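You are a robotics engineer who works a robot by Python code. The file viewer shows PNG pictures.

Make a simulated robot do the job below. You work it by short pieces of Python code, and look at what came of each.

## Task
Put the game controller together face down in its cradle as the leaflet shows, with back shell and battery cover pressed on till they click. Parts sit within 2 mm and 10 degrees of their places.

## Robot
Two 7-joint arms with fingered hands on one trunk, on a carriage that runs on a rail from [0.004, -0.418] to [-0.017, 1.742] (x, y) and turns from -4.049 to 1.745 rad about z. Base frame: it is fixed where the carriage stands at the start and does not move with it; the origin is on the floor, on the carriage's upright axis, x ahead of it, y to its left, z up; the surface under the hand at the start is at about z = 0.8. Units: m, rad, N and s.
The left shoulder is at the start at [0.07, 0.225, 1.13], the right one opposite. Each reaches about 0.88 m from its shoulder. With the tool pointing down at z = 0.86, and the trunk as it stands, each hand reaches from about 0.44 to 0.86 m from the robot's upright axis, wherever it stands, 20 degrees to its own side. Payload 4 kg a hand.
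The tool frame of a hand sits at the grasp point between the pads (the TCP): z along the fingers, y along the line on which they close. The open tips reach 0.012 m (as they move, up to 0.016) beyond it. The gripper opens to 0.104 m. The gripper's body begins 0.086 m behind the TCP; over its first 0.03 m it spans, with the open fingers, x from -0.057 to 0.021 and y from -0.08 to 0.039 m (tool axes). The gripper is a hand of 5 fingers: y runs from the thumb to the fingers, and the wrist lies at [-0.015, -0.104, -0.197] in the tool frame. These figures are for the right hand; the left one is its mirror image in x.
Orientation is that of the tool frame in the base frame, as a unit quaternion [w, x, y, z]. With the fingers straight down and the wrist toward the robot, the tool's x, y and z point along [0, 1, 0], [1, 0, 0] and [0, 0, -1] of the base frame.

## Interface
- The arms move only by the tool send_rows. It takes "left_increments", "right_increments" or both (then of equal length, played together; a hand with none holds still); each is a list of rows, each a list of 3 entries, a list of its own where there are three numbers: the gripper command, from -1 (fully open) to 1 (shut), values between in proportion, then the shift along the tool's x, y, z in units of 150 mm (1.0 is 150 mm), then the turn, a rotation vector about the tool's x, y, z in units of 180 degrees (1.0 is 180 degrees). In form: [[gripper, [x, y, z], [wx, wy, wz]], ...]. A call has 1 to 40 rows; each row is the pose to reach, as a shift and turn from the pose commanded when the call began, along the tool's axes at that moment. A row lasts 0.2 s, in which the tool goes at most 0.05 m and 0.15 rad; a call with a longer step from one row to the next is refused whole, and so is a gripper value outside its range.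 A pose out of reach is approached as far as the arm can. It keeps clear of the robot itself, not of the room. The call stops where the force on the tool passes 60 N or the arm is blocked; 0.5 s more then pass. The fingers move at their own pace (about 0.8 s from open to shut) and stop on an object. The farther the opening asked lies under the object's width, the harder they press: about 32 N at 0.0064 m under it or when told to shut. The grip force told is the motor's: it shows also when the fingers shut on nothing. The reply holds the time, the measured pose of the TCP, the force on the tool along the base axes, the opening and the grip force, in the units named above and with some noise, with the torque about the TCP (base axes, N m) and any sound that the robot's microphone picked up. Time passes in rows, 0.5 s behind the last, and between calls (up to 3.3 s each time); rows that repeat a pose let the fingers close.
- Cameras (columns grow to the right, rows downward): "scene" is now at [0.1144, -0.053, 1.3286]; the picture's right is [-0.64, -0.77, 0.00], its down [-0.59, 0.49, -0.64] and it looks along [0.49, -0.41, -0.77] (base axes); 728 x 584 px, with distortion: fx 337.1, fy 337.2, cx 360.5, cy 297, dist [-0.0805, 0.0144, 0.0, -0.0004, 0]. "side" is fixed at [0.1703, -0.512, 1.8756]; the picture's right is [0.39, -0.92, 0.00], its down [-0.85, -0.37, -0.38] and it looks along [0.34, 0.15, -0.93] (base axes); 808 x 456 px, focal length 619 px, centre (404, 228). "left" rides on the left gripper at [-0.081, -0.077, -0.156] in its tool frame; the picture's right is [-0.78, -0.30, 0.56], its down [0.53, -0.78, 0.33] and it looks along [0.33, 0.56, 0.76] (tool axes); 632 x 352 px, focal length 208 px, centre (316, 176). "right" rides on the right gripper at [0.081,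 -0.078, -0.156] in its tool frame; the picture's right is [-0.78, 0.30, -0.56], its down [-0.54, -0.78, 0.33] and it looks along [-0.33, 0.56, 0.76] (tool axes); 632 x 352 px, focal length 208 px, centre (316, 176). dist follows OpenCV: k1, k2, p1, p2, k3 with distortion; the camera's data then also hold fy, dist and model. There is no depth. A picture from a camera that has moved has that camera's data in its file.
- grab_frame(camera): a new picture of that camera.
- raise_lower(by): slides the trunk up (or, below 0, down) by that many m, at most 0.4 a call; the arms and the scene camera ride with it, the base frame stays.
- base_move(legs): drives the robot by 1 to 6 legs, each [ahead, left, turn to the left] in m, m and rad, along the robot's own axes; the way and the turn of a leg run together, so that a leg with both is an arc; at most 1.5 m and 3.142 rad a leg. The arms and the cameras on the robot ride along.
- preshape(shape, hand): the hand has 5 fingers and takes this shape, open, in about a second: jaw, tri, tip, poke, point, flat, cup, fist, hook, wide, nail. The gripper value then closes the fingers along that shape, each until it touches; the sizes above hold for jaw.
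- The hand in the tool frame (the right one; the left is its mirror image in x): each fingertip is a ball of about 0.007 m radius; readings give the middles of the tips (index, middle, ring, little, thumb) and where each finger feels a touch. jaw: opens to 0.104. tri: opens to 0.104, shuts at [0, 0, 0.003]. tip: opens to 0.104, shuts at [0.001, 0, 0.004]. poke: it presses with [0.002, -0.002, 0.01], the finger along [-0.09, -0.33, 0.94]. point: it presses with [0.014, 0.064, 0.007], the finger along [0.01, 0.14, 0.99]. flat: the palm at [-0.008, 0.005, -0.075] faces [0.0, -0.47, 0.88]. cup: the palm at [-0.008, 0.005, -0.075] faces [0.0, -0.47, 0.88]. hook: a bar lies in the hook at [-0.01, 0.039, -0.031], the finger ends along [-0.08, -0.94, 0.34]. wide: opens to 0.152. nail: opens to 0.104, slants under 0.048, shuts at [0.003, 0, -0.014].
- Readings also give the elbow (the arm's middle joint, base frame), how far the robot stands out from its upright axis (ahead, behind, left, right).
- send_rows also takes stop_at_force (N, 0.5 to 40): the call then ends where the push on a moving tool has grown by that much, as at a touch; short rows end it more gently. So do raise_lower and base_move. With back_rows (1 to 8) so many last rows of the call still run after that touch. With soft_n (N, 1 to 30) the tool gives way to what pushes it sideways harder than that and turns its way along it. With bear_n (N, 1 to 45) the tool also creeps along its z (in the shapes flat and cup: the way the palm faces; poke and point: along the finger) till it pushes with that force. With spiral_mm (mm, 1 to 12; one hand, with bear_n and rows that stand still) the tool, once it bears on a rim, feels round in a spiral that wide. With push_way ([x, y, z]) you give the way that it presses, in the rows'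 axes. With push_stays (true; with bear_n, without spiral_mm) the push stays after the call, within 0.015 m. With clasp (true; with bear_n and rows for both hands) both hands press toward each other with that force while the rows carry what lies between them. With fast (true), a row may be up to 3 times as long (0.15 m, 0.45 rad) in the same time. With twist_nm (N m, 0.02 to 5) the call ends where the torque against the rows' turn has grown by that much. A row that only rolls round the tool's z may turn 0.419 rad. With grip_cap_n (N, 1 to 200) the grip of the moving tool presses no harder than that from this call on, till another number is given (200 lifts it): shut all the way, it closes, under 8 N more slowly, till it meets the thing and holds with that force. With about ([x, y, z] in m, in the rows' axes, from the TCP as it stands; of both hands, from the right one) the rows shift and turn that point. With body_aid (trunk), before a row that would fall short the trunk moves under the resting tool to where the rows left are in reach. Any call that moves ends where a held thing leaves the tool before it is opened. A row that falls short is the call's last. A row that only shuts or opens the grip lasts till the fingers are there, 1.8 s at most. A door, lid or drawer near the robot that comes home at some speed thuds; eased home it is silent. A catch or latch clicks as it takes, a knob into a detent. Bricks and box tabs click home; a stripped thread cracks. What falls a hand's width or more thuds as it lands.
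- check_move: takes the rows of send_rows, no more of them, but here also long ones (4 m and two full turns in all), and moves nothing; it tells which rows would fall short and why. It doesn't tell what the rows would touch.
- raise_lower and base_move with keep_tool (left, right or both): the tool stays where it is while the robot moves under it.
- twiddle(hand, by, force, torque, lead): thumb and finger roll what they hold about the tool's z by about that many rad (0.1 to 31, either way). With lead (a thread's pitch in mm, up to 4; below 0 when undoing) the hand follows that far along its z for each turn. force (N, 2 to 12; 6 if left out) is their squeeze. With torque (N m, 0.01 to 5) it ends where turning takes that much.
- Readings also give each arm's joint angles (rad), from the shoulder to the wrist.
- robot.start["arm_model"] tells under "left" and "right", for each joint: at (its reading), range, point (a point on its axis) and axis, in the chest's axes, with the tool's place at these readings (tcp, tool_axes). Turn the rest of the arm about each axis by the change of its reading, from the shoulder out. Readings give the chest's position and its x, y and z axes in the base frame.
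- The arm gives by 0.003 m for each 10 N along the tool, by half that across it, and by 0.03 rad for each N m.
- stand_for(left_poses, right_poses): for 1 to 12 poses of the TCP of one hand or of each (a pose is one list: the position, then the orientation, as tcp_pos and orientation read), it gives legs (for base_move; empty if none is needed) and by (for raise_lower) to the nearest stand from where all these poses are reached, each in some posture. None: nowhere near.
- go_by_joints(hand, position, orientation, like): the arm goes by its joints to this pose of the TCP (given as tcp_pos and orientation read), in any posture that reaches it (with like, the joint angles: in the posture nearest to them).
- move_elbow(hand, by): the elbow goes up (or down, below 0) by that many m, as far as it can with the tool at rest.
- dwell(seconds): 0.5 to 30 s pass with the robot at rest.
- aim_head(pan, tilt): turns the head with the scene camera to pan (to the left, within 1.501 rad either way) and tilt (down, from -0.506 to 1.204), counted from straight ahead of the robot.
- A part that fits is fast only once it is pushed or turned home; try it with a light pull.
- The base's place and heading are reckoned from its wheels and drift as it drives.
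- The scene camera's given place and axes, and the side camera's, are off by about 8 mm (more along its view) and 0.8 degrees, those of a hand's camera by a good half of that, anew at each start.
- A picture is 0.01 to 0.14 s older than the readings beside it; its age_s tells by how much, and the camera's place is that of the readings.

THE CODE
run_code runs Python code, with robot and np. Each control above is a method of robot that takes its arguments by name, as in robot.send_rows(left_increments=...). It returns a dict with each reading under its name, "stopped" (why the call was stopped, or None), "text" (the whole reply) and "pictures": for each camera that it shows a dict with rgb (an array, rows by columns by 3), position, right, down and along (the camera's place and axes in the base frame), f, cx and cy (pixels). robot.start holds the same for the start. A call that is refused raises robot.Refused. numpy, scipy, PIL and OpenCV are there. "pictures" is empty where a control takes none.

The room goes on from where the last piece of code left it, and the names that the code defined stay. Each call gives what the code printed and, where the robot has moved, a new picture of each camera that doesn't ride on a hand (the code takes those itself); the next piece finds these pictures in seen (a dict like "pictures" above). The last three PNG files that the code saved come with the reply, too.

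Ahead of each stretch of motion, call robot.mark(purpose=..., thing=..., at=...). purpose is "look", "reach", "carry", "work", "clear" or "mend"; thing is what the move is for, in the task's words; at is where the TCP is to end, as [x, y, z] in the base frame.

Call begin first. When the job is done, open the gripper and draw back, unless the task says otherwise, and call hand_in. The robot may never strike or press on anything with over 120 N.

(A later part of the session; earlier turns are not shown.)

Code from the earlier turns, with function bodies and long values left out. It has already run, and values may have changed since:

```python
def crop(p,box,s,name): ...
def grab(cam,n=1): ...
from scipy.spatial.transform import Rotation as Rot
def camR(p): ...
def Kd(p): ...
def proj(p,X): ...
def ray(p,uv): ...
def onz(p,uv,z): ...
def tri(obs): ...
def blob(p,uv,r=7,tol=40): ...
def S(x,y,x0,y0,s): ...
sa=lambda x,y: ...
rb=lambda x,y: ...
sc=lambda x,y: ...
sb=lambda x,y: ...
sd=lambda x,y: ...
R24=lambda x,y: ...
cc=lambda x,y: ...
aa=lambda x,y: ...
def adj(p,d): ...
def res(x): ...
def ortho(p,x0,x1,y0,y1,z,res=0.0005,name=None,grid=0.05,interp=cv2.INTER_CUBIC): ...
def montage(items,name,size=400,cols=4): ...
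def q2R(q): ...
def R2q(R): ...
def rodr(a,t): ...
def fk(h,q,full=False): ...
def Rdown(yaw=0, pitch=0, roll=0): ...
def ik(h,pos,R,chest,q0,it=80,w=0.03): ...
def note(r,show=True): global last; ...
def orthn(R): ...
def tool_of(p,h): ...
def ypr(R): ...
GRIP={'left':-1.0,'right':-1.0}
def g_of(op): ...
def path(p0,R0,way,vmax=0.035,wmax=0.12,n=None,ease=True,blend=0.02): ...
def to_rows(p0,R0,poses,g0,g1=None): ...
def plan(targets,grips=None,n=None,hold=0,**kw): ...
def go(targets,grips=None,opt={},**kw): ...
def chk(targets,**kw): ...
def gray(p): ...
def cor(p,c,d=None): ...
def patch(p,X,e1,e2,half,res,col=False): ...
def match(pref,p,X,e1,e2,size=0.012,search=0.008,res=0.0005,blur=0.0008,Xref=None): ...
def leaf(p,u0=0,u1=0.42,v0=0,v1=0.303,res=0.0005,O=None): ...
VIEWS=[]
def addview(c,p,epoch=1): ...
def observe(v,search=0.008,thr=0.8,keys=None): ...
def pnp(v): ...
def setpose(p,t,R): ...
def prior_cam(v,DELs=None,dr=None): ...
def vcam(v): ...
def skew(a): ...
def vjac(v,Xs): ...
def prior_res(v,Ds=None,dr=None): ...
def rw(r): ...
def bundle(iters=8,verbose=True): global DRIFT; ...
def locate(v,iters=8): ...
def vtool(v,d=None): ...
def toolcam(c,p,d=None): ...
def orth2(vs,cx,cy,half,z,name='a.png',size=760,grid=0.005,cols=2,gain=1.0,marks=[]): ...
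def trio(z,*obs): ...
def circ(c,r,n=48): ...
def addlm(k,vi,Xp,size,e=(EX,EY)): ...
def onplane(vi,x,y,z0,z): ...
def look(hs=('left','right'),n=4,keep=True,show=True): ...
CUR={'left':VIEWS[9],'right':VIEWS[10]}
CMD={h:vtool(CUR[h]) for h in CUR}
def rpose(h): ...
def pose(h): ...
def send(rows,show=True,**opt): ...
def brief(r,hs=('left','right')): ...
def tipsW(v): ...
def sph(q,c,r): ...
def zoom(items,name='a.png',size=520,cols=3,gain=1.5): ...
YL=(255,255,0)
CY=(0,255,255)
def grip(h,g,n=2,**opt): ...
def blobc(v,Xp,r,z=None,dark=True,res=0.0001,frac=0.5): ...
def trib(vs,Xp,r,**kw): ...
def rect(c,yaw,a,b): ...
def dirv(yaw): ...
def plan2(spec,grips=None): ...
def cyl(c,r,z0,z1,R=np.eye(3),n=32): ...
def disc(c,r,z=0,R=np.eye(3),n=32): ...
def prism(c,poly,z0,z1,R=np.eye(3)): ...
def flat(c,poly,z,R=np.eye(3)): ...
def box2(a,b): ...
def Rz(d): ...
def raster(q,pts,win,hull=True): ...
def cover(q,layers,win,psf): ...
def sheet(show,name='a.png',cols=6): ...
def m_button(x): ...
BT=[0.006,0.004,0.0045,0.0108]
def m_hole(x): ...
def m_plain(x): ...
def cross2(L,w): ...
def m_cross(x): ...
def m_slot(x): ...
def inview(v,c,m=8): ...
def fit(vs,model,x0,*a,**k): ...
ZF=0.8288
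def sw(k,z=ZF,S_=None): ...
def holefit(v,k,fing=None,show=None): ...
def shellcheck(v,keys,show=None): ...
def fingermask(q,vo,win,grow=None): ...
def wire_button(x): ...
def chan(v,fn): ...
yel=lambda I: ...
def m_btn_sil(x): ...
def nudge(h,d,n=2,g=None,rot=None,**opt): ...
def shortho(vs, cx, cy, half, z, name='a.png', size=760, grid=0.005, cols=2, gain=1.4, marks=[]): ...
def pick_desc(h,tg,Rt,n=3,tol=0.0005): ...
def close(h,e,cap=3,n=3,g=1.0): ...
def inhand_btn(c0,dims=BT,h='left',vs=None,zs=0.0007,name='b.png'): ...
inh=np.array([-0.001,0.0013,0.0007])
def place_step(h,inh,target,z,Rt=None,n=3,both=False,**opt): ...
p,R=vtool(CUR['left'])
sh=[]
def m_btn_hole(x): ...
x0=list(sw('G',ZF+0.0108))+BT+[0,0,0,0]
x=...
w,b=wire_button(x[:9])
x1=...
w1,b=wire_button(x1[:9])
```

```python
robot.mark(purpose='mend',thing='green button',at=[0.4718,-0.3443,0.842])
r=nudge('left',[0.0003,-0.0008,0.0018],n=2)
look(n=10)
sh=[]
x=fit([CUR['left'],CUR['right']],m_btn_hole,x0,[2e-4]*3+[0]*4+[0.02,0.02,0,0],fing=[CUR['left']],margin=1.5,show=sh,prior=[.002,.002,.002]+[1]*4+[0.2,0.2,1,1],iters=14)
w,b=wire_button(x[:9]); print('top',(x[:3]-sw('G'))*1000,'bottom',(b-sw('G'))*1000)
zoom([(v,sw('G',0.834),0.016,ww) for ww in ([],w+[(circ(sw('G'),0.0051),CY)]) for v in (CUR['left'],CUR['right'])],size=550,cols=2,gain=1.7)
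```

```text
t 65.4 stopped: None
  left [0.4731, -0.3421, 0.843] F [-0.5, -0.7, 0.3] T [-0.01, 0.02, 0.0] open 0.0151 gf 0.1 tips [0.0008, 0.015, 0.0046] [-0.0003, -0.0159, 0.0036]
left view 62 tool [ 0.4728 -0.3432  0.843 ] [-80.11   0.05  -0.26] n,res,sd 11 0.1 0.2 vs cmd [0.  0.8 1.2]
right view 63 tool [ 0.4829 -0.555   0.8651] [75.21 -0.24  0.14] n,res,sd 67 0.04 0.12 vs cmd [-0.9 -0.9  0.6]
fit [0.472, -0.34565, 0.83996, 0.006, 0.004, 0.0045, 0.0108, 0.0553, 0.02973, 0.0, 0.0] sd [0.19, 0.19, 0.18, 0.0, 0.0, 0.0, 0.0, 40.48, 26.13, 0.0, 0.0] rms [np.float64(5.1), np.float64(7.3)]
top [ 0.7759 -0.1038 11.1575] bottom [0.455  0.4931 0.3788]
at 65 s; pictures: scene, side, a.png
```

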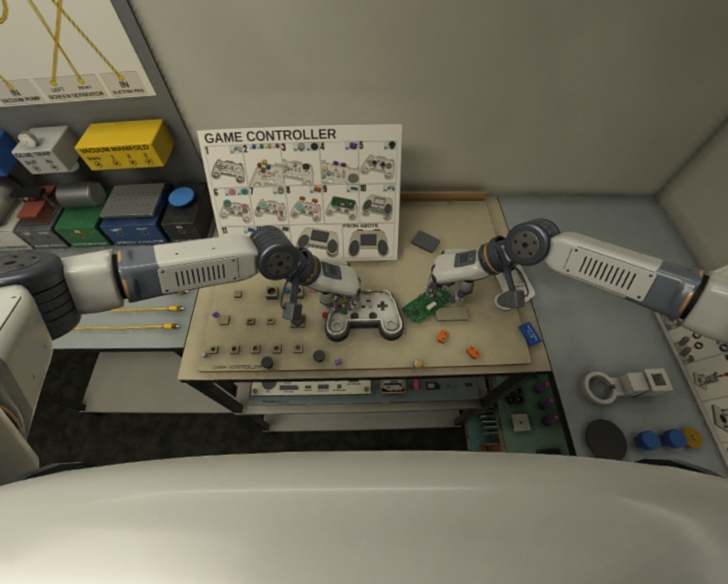

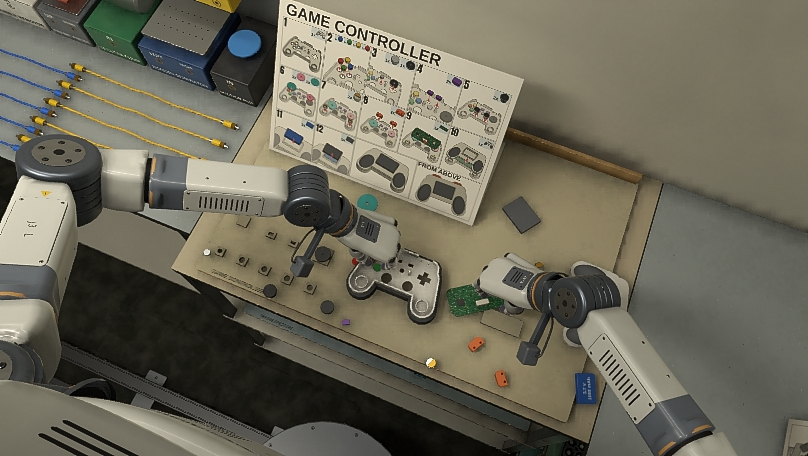

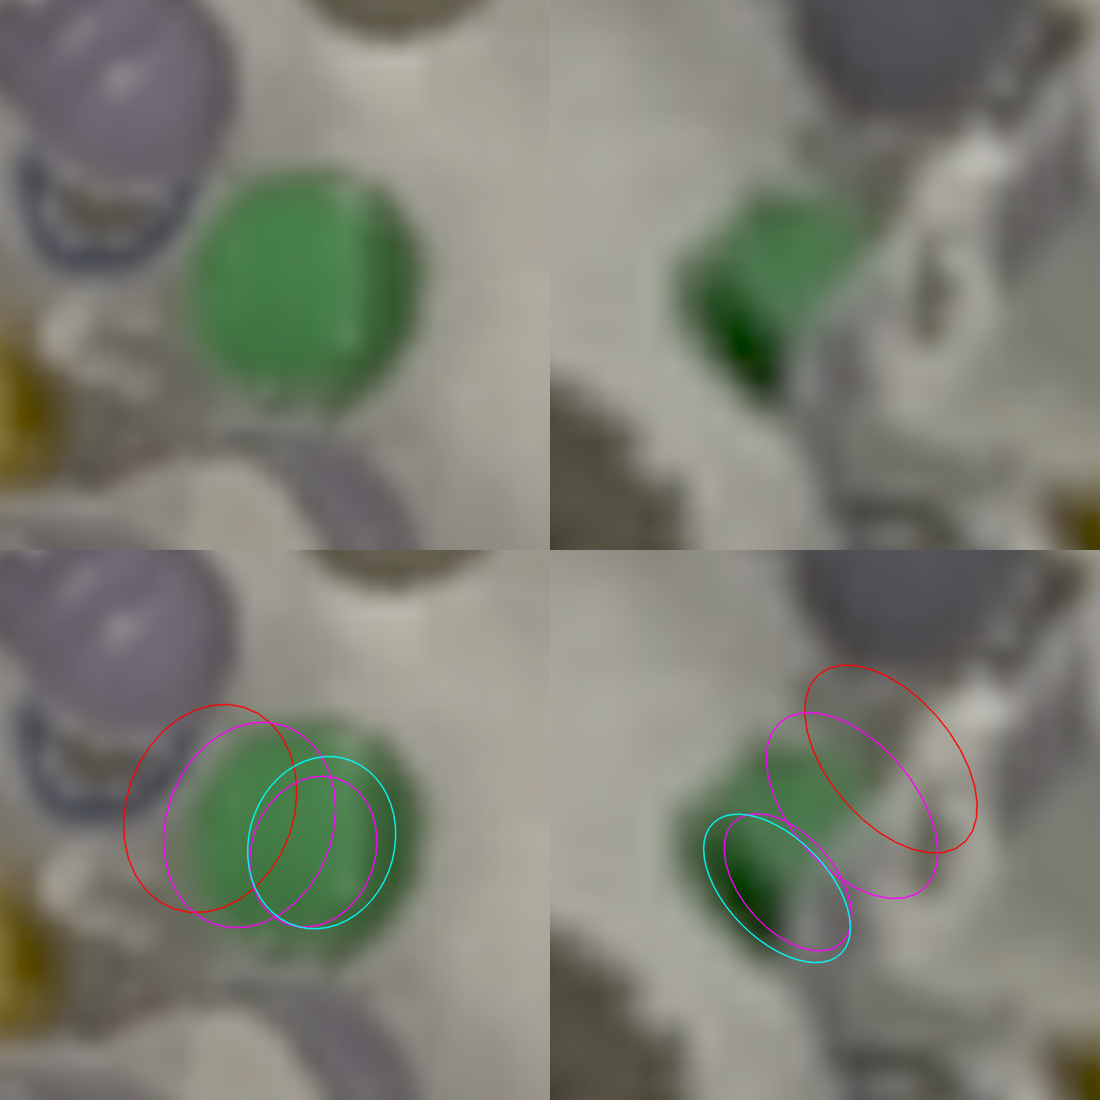

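```python
sh=[]
xr=fit([VIEWS[i] for i in (17,47,49,62,36)],m_button,[0.468,-0.3035,0.8212]+BT,[2e-4]*3+[0]*4,show=sh,margin=1.5,roi=lambda x:disc(x[:3],0.006),iters=12)
sheet(sh,'b.png',5)
orth2([VIEWS[17],VIEWS[18],VIEWS[47],VIEWS[36]],0.468,-0.308,0.035,0.831,gain=2.0,size=700,marks=[(circ([xr[0],xr[1],0.831],0.006),CY),(circ(xr[:3],0.006),YL)])
```

```text
fit [0.46936, -0.30263, 0.82159, 0.006, 0.004, 0.0045, 0.0108] sd [0.02, 0.03, 0.1, 0.0, 0.0, 0.0, 0.0] rms [np.float64(4.6), np.float64(3.7), np.float64(3.2), np.float64(3.9), np.float64(4.0)]
at 65 s; pictures: b.png, a.png
```

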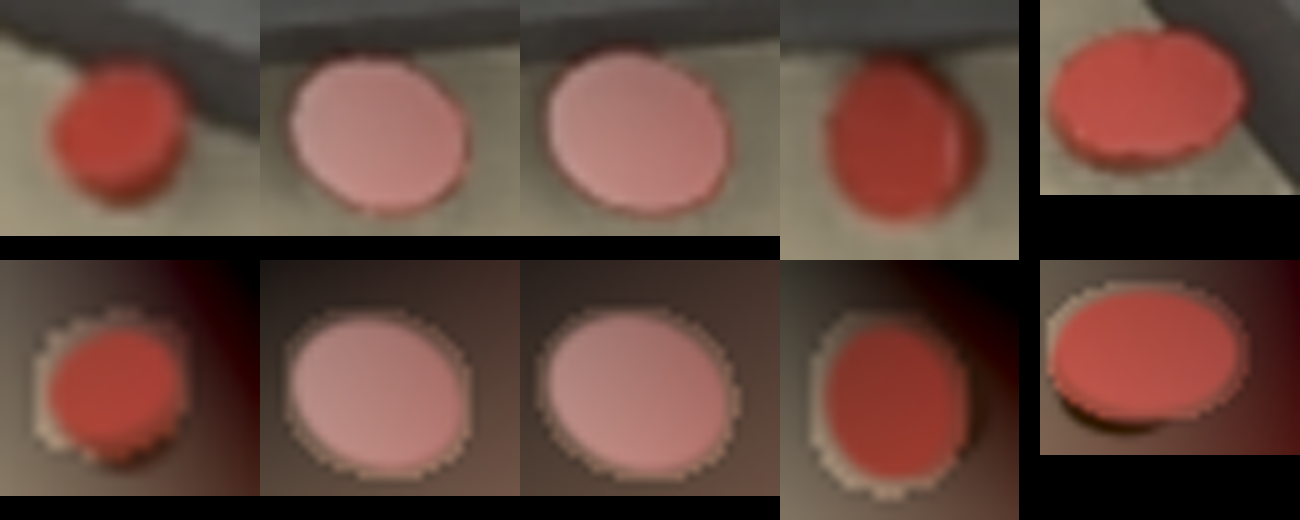

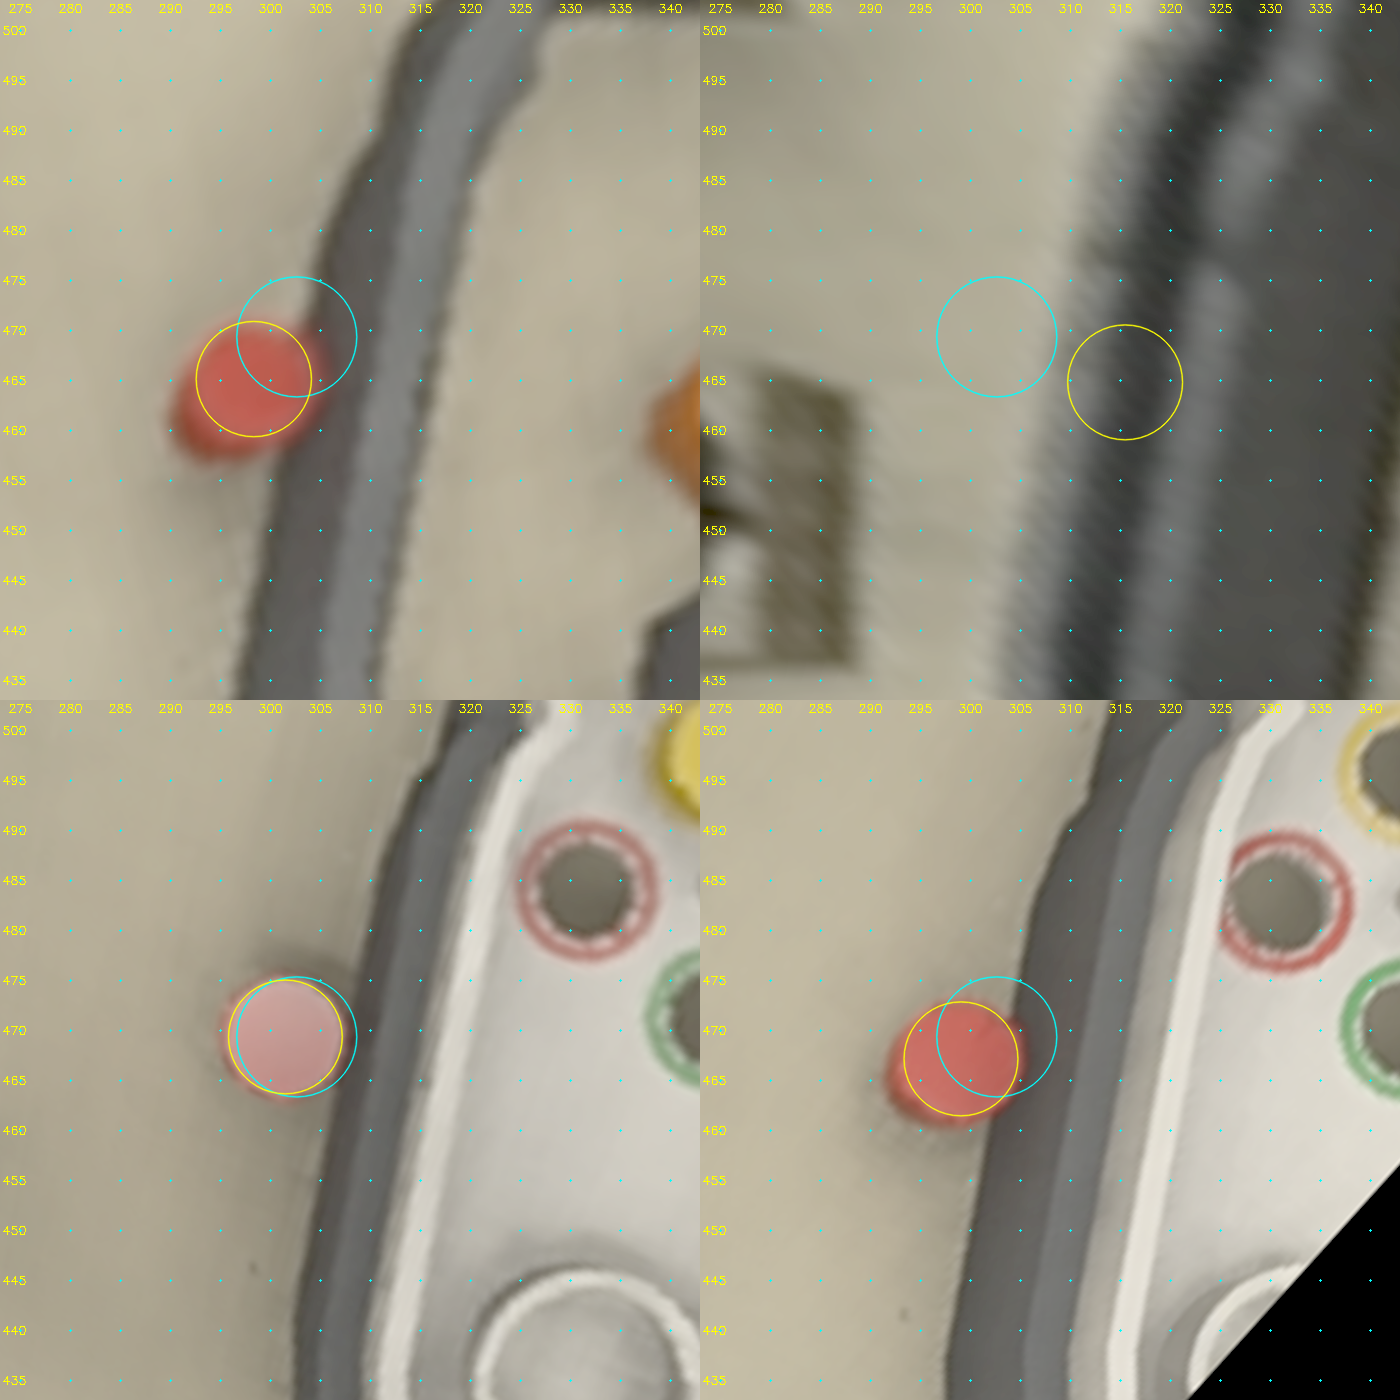

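```python
def Rlean(yaw,roll=0,pitch=0):
    # roll>0 leans the wrist to the left of the pinch direction; pitch>0 leans it ahead
    return Rot.from_rotvec(-np.radians(roll)*dirv(yaw)).as_matrix()@Rot.from_rotvec(np.radians(pitch)*dirv(yaw+90)).as_matrix()@Rdown(yaw)
INB=np.array([-0.001,0.0007,0.0023])
Rr=Rlean(-13,4); red=np.array([0.46936,-0.30263+0.0003,0.8212]); tg=red-Rr@INB
p,R=pose('left')
robot.mark(purpose='reach',thing='red button',at=tg.tolist())
ps=path(p,R,[(p+[0,0,0.02],R),((tg[0],tg[1]-0.005,0.866),Rlean(-20,3)),(tg+[0,0,0.026],Rr)],vmax=0.022)
rr=to_rows(p,R,ps,GRIP['left'])
for e in rr[3:]: e[0]=g_of(0.019)
r=send({'left_increments':rr})
look(n=6); shellcheck(CUR['left'],['R','B','D','S1','S2']); shellcheck(CUR['right'],['D','S1','S2'])
xs=fit([CUR['left'],CUR['right']],m_button,list(sw('G',ZF+0.004))+BT,[2e-4]*3+[0]*4,roi=lambda x:disc(x[:3],0.006),margin=0.5)
zoom([(v,red+[0,-0.01,0.01],0.04,[(circ(red,0.006),YL)]) for v in (CUR['left'],CUR['right'])],size=700,cols=2,gain=1.5)
```

```text
t 68.5 stopped: None
  left [0.4691, -0.3022, 0.8501] F [0.8, 0.4, -0.7] T [0.01, -0.04, -0.02] open 0.0172 gf 0.0 tips [-0.0009, 0.016, 0.0042] [0.0001, -0.0169, 0.0032]
left view 64 tool [ 0.4696 -0.3024  0.8491] [-12.8   -0.08  -3.84] n,res,sd 51 0.04 0.07 vs cmd [ 0.6 -0.5  0.8]
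right view 65 tool [ 0.4829 -0.555   0.865 ] [75.21 -0.26  0.14] n,res,sd 73 0.04 0.12 vs cmd [-0.9 -1.   0.5]
left {'R': [0.01, -0.0], 'B': [-0.05, -0.09], 'D': [0.26, -0.2], 'S1': [0.07, -0.03], 'S2': [-0.11, -0.13]}
right {'D': [0.24, 0.6], 'S1': [0.02, 0.37], 'S2': [0.1, 0.26]}
fit [0.47099, -0.34524, 0.83357, 0.006, 0.004, 0.0045, 0.0108] sd [0.21, 0.21, 0.34, 0.0, 0.0, 0.0, 0.0] rms [np.float64(2.5), np.float64(3.9)]
at 69 s; pictures: scene, side, a.png
```

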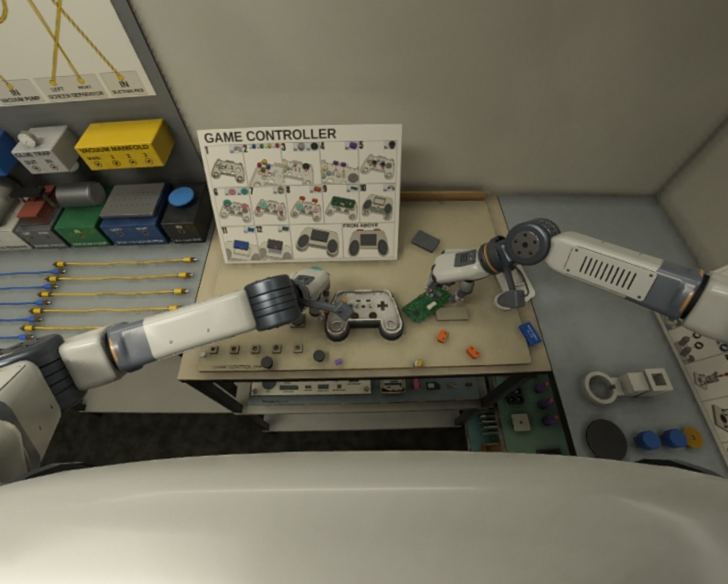

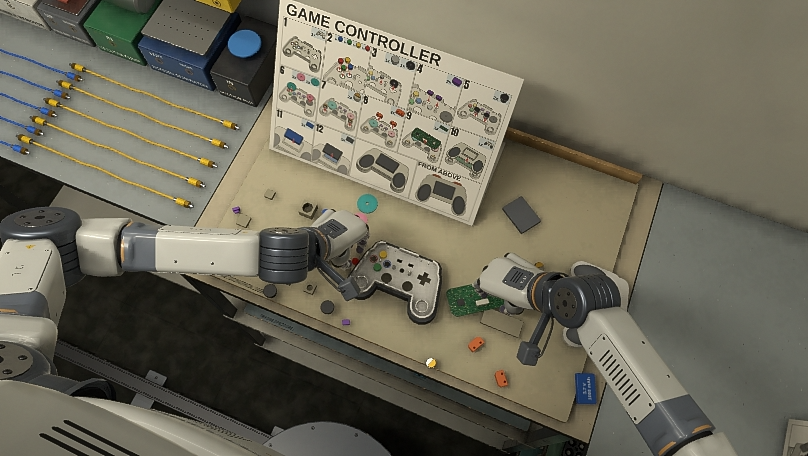

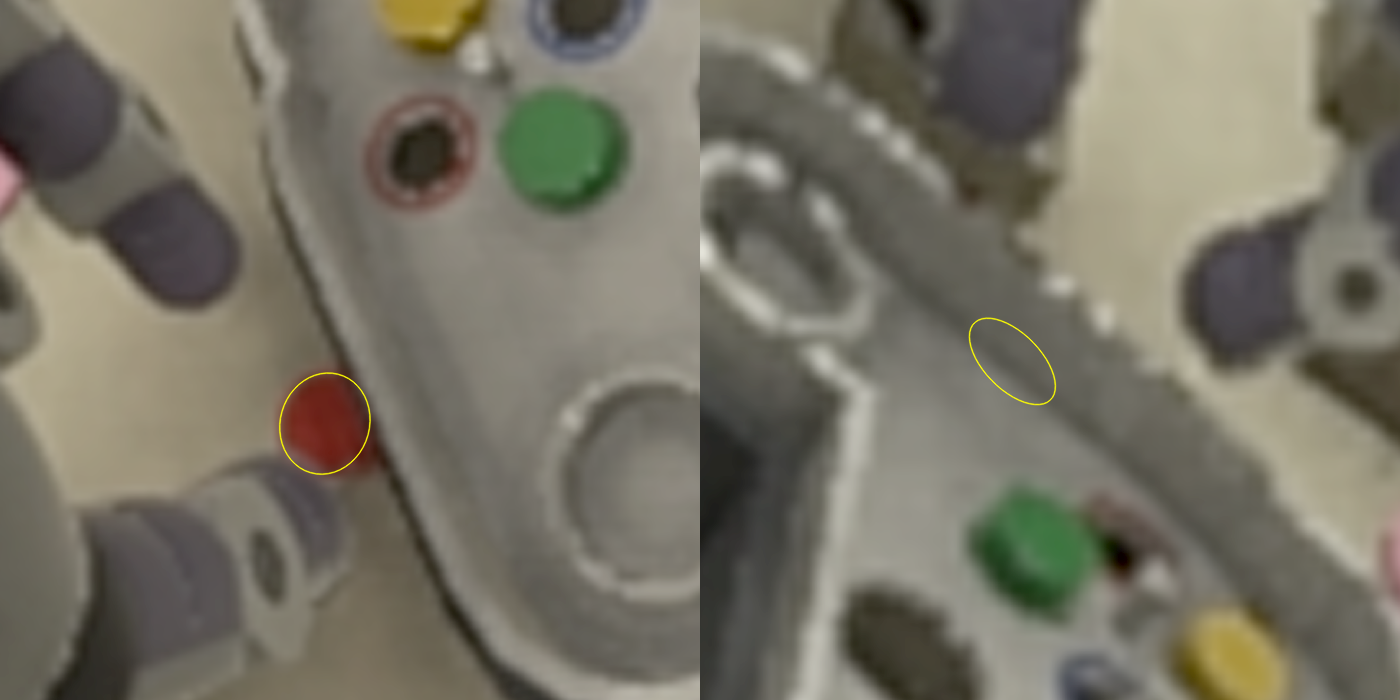

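```python
r=go({'left':[(tg+[0,0.0006,0.016],Rr),(tg+[0,0.0002,0],Rr)]},n=6,ease=False,opt=dict(stop_at_force=2.5))
look(('left',)); p,R=vtool(CUR['left']); e=tg-p; print(e*1000)
W=tipsW(CUR['left'])
zoom([(CUR['left'],red,0.03,[(circ(red,0.006),YL),(sph(vcam(CUR['left']),W[0],0.0063),CY),(sph(vcam(CUR['left']),W[4],0.0077),CY)])],size=600,cols=1,gain=1.6)
```

```text
t 70.1 stopped: None
  left [0.4682, -0.2997, 0.8222] F [0.6, 0.1, 1.0] T [-0.01, 0.01, 0.01] open 0.0172 gf 0.1 tips [-0.0009, 0.016, 0.0042] [0.0001, -0.0169, 0.0032]
left view 66 tool [ 0.4694 -0.3     0.8221] [-12.92  -0.09  -3.75] n,res,sd 46 0.04 0.07 vs cmd [ 1.2  0.3 -0.5]
[-0.4606 -1.0172  1.2906]
at 70 s; pictures: scene, side, a.png
```

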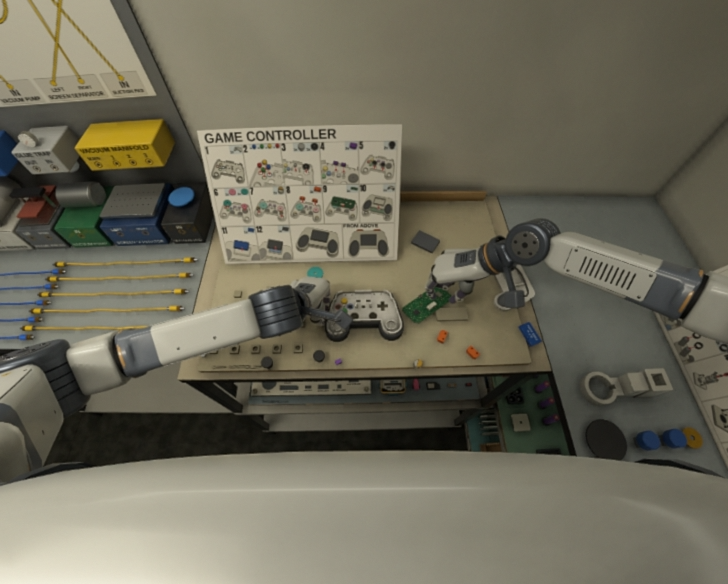

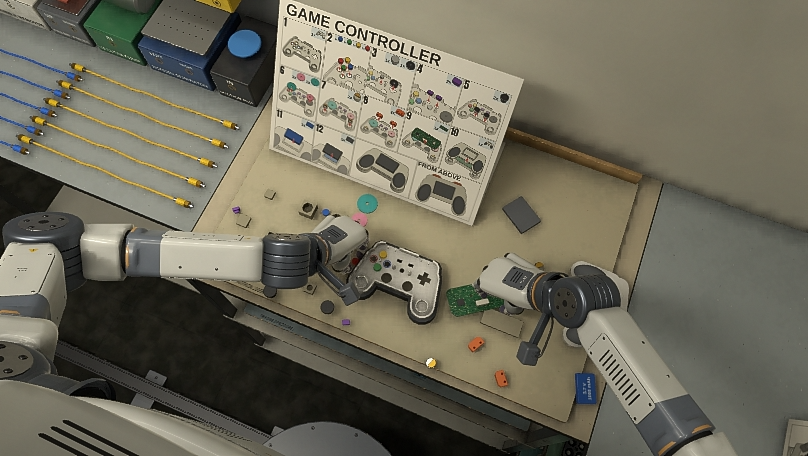

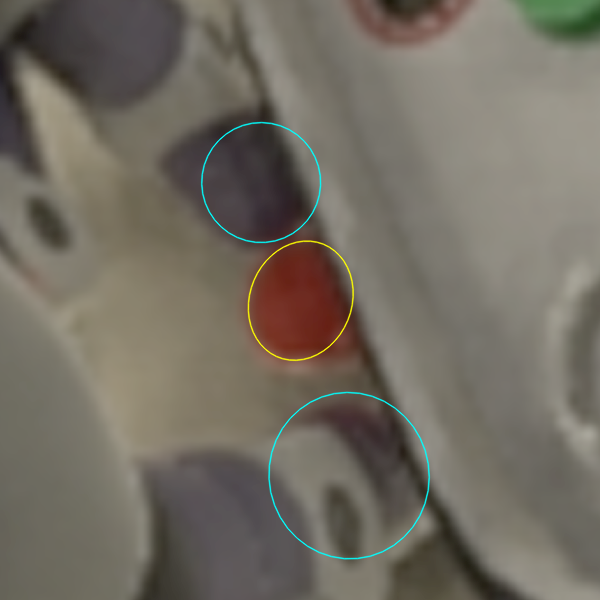

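```python
_look=look; TRK=[]; EPO={'left':0,'right':0}
def look(hs=('left','right'),**k):
    _look(hs,**k)
    for h in hs: TRK.append(dict(h=h,t=last['time_s'],cmd=CMD[h],act=vtool(CUR[h]),q=np.array(last[h+'_joint angles']),F=np.array(last[h+'_ft_force']),stopped=last['stopped']))
look(('left',),keep=False,show=False)
r=nudge('left',[-0.0003,-0.0009,0.0009],n=2)
look(('left',)); p,R=vtool(CUR['left']); e=tg-p; print(e*1000)
```

```text
t 70.8 stopped: None
  left [0.4672, -0.2997, 0.824] F [-1.4, 0.4, -0.2] T [-0.01, -0.03, -0.01] open 0.0172 gf 0.1 tips [-0.0009, 0.016, 0.0042] [0.0001, -0.0169, 0.0032]
left view 67 tool [ 0.4685 -0.3013  0.8236] [-12.91  -0.08  -3.78] n,res,sd 47 0.05 0.07 vs cmd [ 0.6 -0.   0. ]
[ 0.4208  0.2137 -0.1471]
at 71 s; pictures: scene, side
```

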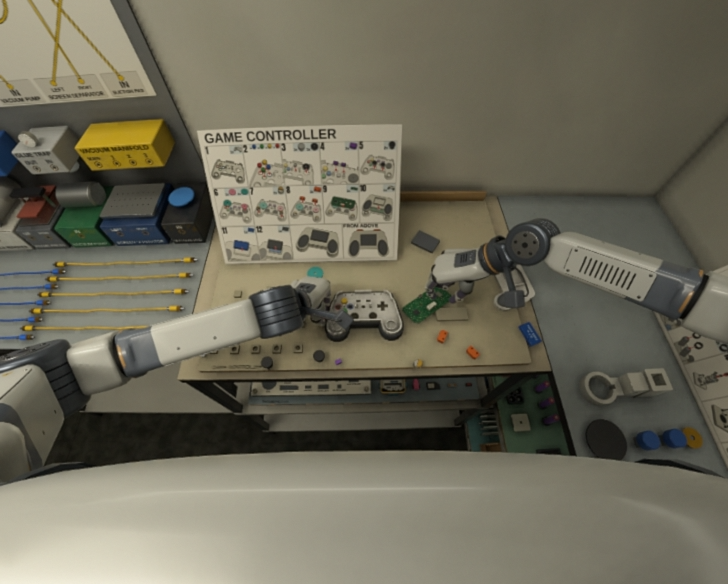

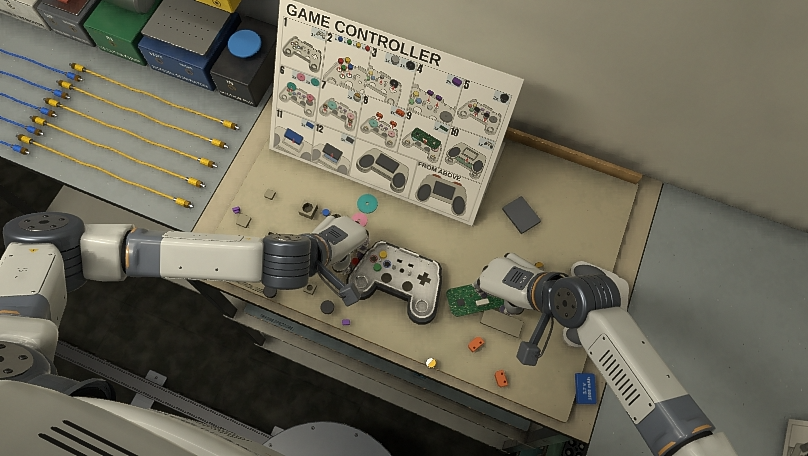

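```python
r=close('left',np.zeros(3),n=2)
look(('left',)); Va=CUR['left']; p,R=vtool(Va)
x=fit([Va],m_button,list(red)+BT,[2e-4,2e-4]+[0]*5,fing=[Va],margin=1.0,roi=lambda x:disc(x[:3]+[0,0.002,0],0.005)); inh0=R.T@(x[:3]-p); print('inhand if on mat',inh0)
Rgrasp=R.copy()
zoom([(Va,p-[0,0,0.005],0.022,wire_button(x)[0])],size=500,cols=1)
```

```text
t 72.0 stopped: None
  left [0.4675, -0.2997, 0.8241] F [-0.3, 1.2, 0.2] T [-0.03, -0.03, 0.01] open 0.0052 gf 2.6 tips [-0.0005, 0.011, 0.005] [0.0, -0.012, 0.0033]
  > left_mean force: [0.26, -0.04, 0.11]
  > left_touch: [[-0.0029, 0.0058, 0.0056], -, -, -, [-0.0012, -0.0057, 0.004]]
  > right_mean force: [-0.02, 0.34, 0.27]
left view 68 tool [ 0.4689 -0.3012  0.8237] [-12.91  -0.09  -3.78] n,res,sd 47 0.05 0.08 vs cmd [1.  0.  0.2]
fit [0.46814, -0.30353, 0.8212, 0.006, 0.004, 0.0045, 0.0108] sd [0.26, 0.15, 0.0, 0.0, 0.0, 0.0, 0.0] rms [np.float64(3.6)]
inhand if on mat [-0.0022 -0.0002  0.0027]
at 72 s; pictures: scene, side, a.png
```

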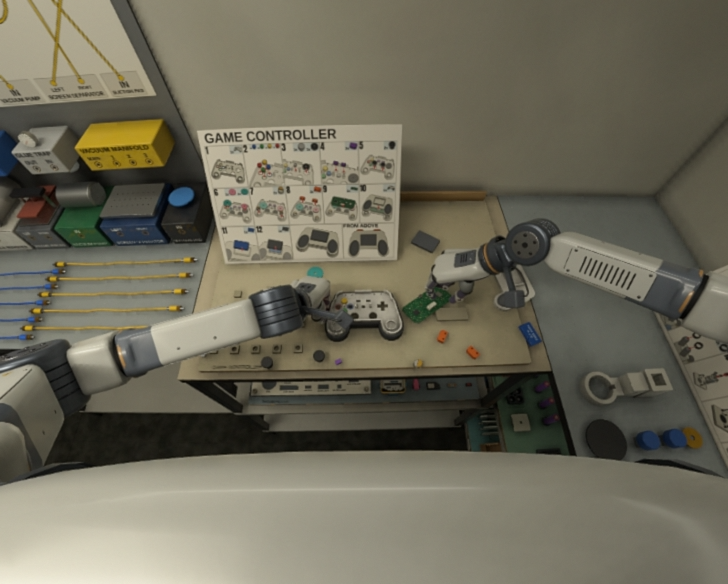

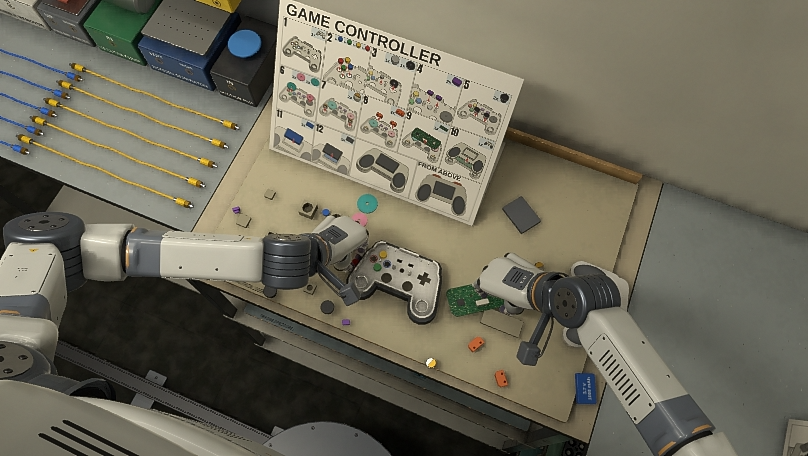

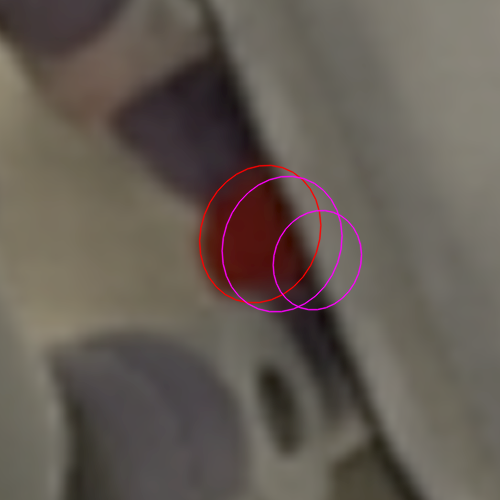

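```python
robot.mark(purpose='mend',thing='red button',at=[0.468,-0.303,0.823])
r=nudge('left',[-0.0004,-0.0009,-0.0004],n=2,g=g_of(0.0165))
look(('left',),n=10); Va=CUR['left']; p,R=vtool(Va)
x=fit([Va],m_button,[0.4685,-0.3033,0.8212]+BT,[2e-4,2e-4]+[0]*5,fing=[Va],margin=1.0,roi=lambda x:disc(x[:3]+[0,0.002,0],0.005)); inh0=R.T@(x[:3]-p); print('inhand if on mat',inh0)
W=tipsW(CUR['left'])
zoom([(Va,p-[0,0,0.005],0.022,wire_button(x)[0][:1]+[(sph(vcam(CUR['left']),W[0],0.0063),CY),(sph(vcam(CUR['left']),W[4],0.0077),CY)])],size=600,cols=1,gain=1.8)
```

```text
t 73.5 stopped: None
  left [0.4679, -0.3007, 0.8243] F [0.8, -0.8, -0.2] T [0.01, 0.01, -0.03] open 0.0162 gf 0.0 tips [-0.0001, 0.0155, 0.0044] [-0.0003, -0.0158, 0.0034]
left view 69 tool [ 0.4688 -0.3022  0.8237] [-12.91  -0.09  -3.78] n,res,sd 47 0.04 0.07 vs cmd [ 1.3 -0.   0.6]
fit [0.46794, -0.30353, 0.8212, 0.006, 0.004, 0.0045, 0.0108] sd [0.16, 0.11, 0.0, 0.0, 0.0, 0.0, 0.0] rms [np.float64(4.5)]
inhand if on mat [-0.0014 -0.0006  0.0026]
at 74 s; pictures: scene, side, a.png
```

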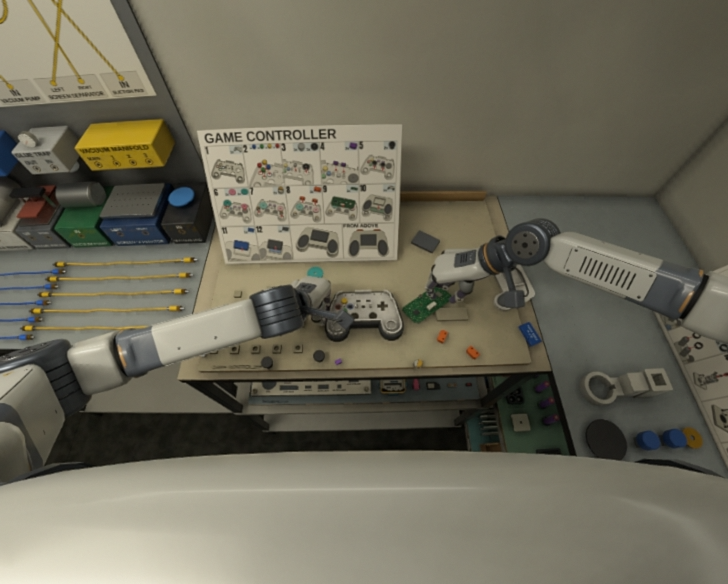

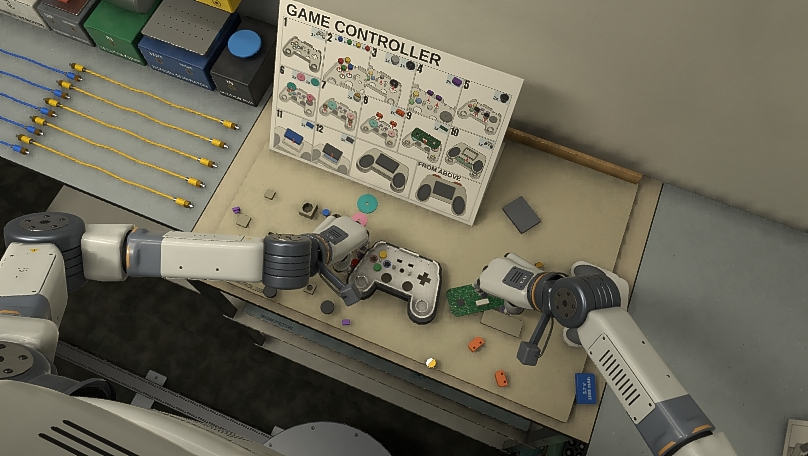

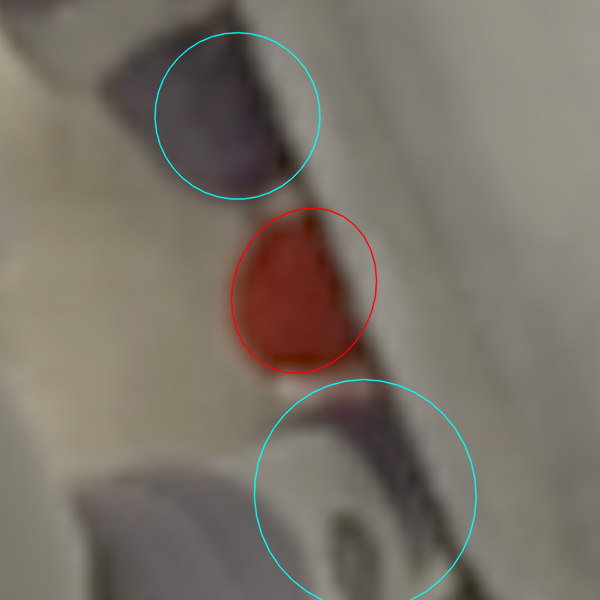

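```python
r=close('left',np.array([-0.0006,-0.0007,-0.0006]),n=3)
look(('left',),n=10); Va=CUR['left']; p,R=vtool(Va)
x=fit([Va],m_button,[0.468,-0.3035,0.8212]+BT,[2e-4,2e-4]+[0]*5,fing=[Va],margin=1.0,roi=lambda x:disc(x[:3]+[0,0.002,0],0.005)); inh0=R.T@(x[:3]-p); print('inhand if on mat',inh0)
Rgrasp=R.copy()
zoom([(Va,p-[0,0,0.005],0.022,wire_button(x)[0][:1])],size=500,cols=1,gain=1.8)
```

```text
t 74.7 stopped: None
  left [0.467, -0.3015, 0.8223] F [0.1, 1.9, 0.7] T [0.01, 0.05, 0.01] open 0.007 gf 2.6 tips [-0.0008, 0.0117, 0.004] [0.0002, -0.0131, 0.0032]
  > left_mean force: [0.21, 0.74, -0.01]
  > left_touch: [[-0.0021, 0.0067, 0.0039], -, -, -, [-0.0014, -0.0065, 0.0037]]
  > right_mean force: [0.45, -0.13, 0.23]
left view 70 tool [ 0.4679 -0.3019  0.8227] [-12.86  -0.07  -3.78] n,res,sd 47 0.04 0.07 vs cmd [1.1 0.9 0.2]
fit [0.4668, -0.30352, 0.8212, 0.006, 0.004, 0.0045, 0.0108] sd [0.18, 0.13, 0.0, 0.0, 0.0, 0.0, 0.0] rms [np.float64(4.2)]
inhand if on mat [-0.0017 -0.0008  0.0016]
at 75 s; pictures: scene, side, a.png
```

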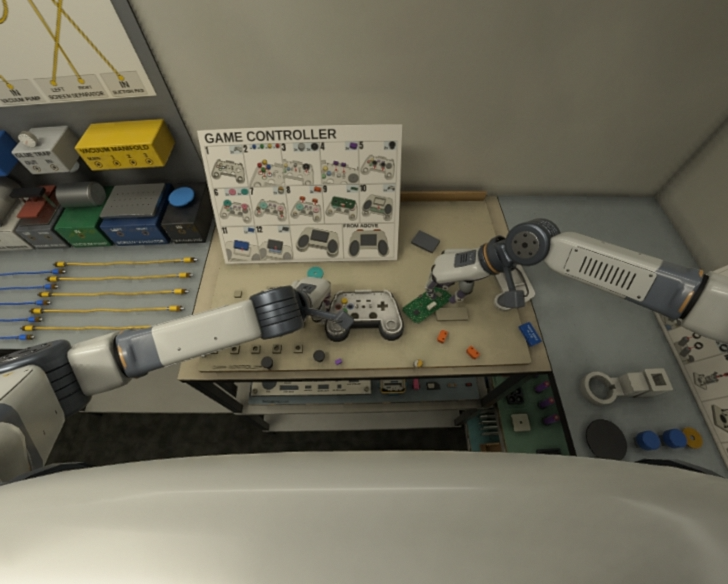

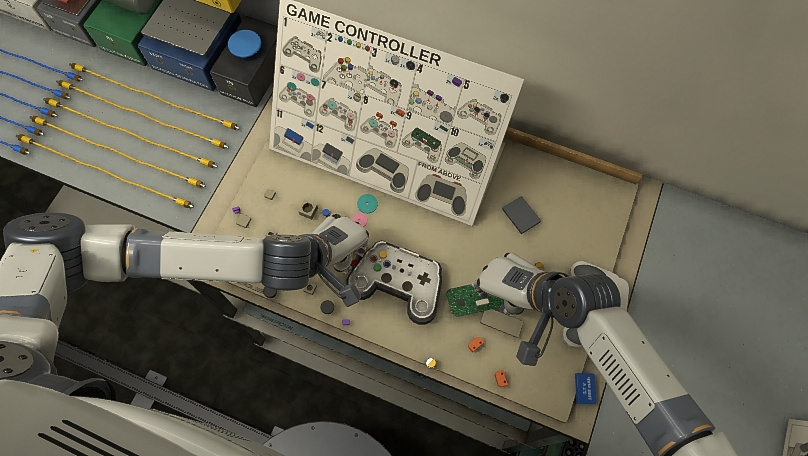

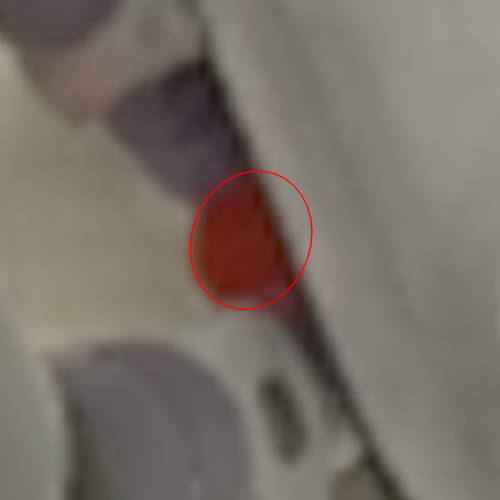

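```python
Rt=Rz(1.5)@Rgrasp; tg=sw('R')-Rt@inh0; tg[2]=0.8475
robot.mark(purpose='carry',thing='red button',at=tg.tolist())
ps=[(p+[0,0.001,0.002],R),(p+[0,0.002,0.007],R)]+path(p+[0,0.002,0.007],R,[(p+[0,0.002,0.034],R),(tg+[0,0.002,0.012],Rt),(tg,Rt)],vmax=0.016)
r=send({'left_increments':to_rows(p,R,ps,GRIP['left'])})
look(n=8)
shellcheck(CUR['left'],['B','D','S1','S2']); shellcheck(CUR['right'],['D','S1','S2'])
inh=inhand_btn(inh0,zs=0.0004)
print((vtool(CUR['left'])[0]+vtool(CUR['left'])[1]@inh-sw('R'))*1000)
```

```text
t 76.9 stopped: None
  left [0.483, -0.3321, 0.8493] F [0.4, -0.1, 0.8] T [0.0, 0.02, 0.03] open 0.0069 gf 2.8 tips [-0.0008, 0.0117, 0.004] [0.0002, -0.0131, 0.0032]
  > left_touch: [[-0.0025, 0.0065, 0.0042], -, -, -, [-0.0019, -0.0074, 0.002]]
left view 71 tool [ 0.4847 -0.3326  0.849 ] [-11.62  -0.12  -3.82] n,res,sd 49 0.04 0.05 vs cmd [ 0.5 -0.9  1.6]
right view 72 tool [ 0.4829 -0.5548  0.8652] [75.2  -0.24  0.14] n,res,sd 70 0.04 0.11 vs cmd [-1.  -0.8  0.7]
left {'B': [-0.04, -0.13], 'D': [0.25, -0.14], 'S1': [-0.3, 0.07], 'S2': [-0.25, -0.05]}
right {'D': [0.16, 0.27], 'S1': [0.11, 0.28], 'S2': [-0.15, 0.4]}
fit [0.48346, -0.33466, 0.84722, 0.006, 0.004, 0.0045, 0.0108, 0.0, 0.0] sd [0.2, 0.17, 0.18, 0.0, 0.0, 0.0, 0.0, 0.0, 0.0] rms [np.float64(4.5), np.float64(7.1)]
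in hand [-0.0021 -0.0008  0.0019]
[-0.6536 -2.2302 18.4207]
at 77 s; pictures: scene, side, a.png
```

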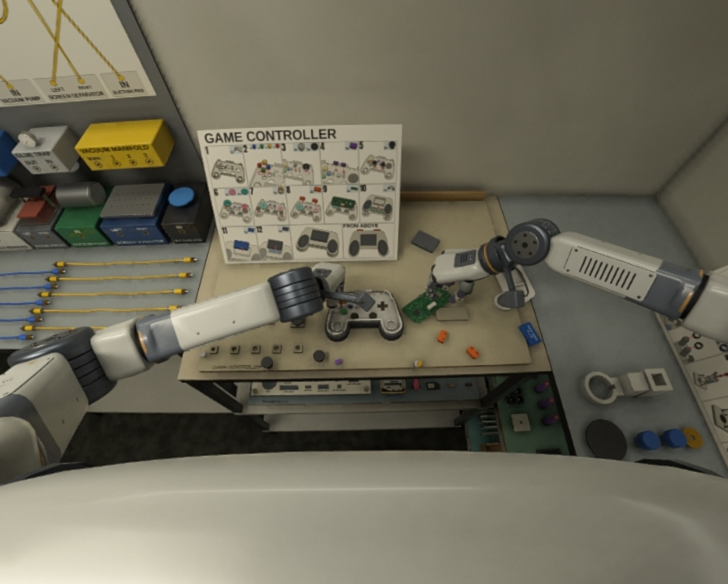

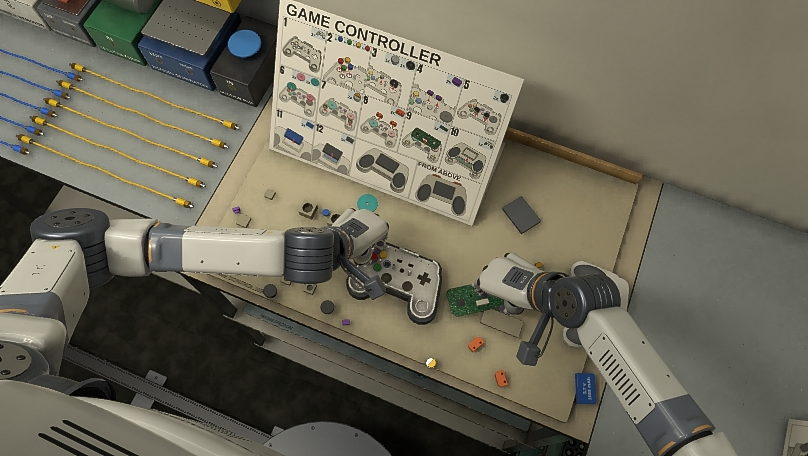

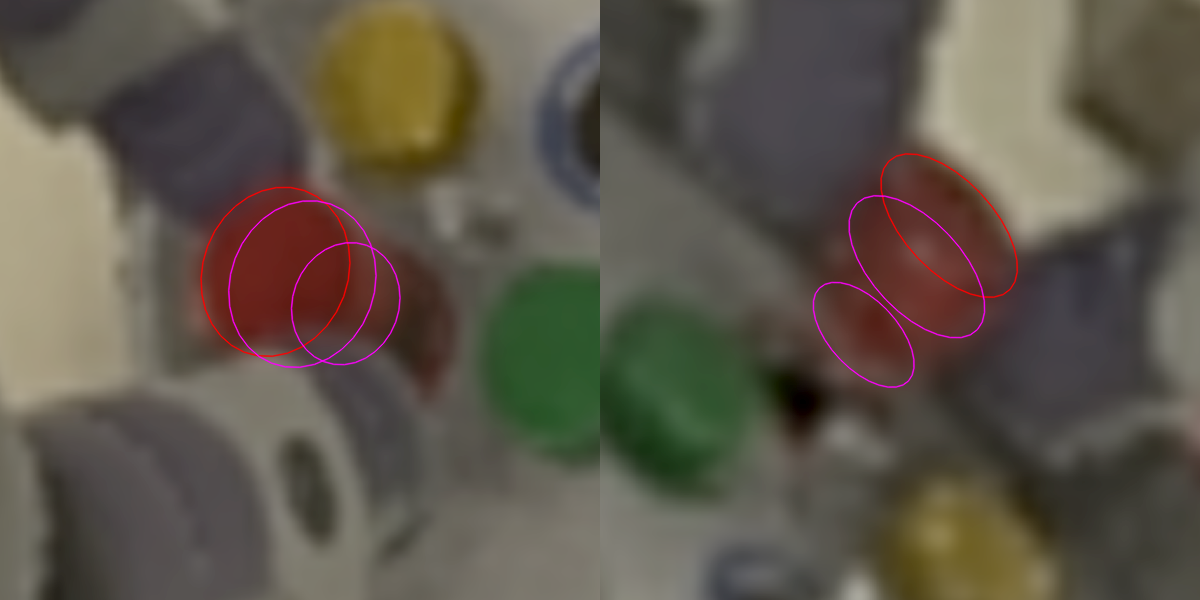

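```python
BIAS={'left':np.array([0.0008,0.0,0.0004]),'right':np.array([-0.001,-0.0008,0.0005])}
_send=send
def send(rows,show=True,**opt):
    r=_send(rows,show,**opt)
    if r['stopped'] or 'bear_n' in opt:
        for k in rows: BIAS[k.split('_')[0]]=np.zeros(3)
    return r
def pose_eff(h,k=0.5):
    p,R=pose(h); e=p-CMD[h][0]-BIAS[h]
    if np.linalg.norm(e)>0.004: return p,R
    return p-k*e,R
def place_step(h,inh,target,z,Rt=None,n=3,both=False,**opt):
    p,R=pose_eff(h); Rt=R if Rt is None else Rt
    tg=np.array(target)-Rt@inh; tg[2]=z
    r=send({h+'_increments':to_rows(p,R,path(p,R,[(tg+[0,0,(p[2]-z)*0.5],Rt),(tg,Rt)],n=n,ease=False,blend=0),GRIP[h])},**opt)
    look(('left','right') if both else (h,),n=6); p,R=vtool(CUR[h]); e=np.array(target)-(p+R@inh); print('part err',(e[:2]*1000).round(2),'z',round(p[2],4))
    BIAS[h]=0.8*BIAS[h]+0.2*(p-CMD[h][0]); return e
inh=np.array([-0.002,-0.0008,0.0018])
Rt=Rz(-2.3)@Rgrasp
robot.mark(purpose='carry',thing='red button',at=list(sw('R',0.841)))
e=place_step('left',inh,sw('R'),0.8418,Rt=Rt,n=4,both=True,stop_at_force=2)
shellcheck(CUR['left'],['B','D','S1','S2'])
ih=inhand_btn(inh,zs=0.0004)
```

```text
t 78.1 stopped: None
  left [0.4828, -0.3286, 0.8421] F [0.2, -0.5, 0.5] T [0.01, 0.01, 0.0] open 0.0069 gf 3.3 tips [-0.0008, 0.0117, 0.004] [0.0002, -0.0131, 0.0032]
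  > left_touch: [[-0.0013, 0.0072, 0.0041], -, -, -, [-0.0015, -0.0066, 0.0027]]
left view 73 tool [ 0.4848 -0.3298  0.8419] [-14.92  -0.14  -3.79] n,res,sd 47 0.04 0.06 vs cmd [0.1 0.3 1.2]
right view 74 tool [ 0.4829 -0.5551  0.8649] [75.2  -0.26  0.14] n,res,sd 69 0.04 0.12 vs cmd [-0.9 -1.   0.4]
part err [ 0.64 -0.76] z 0.8419
left {'B': [-0.06, -0.07], 'D': [0.21, -0.14], 'S1': [-0.14, 0.04], 'S2': [-0.15, -0.11]}
fit [0.48371, -0.33229, 0.84038, 0.006, 0.004, 0.0045, 0.0108, 0.0, 0.0] sd [0.24, 0.19, 0.29, 0.0, 0.0, 0.0, 0.0, 0.0, 0.0] rms [np.float64(4.1), np.float64(6.1)]
in hand [-0.0025 -0.0004  0.0017]
at 78 s; pictures: scene, side, a.png
```

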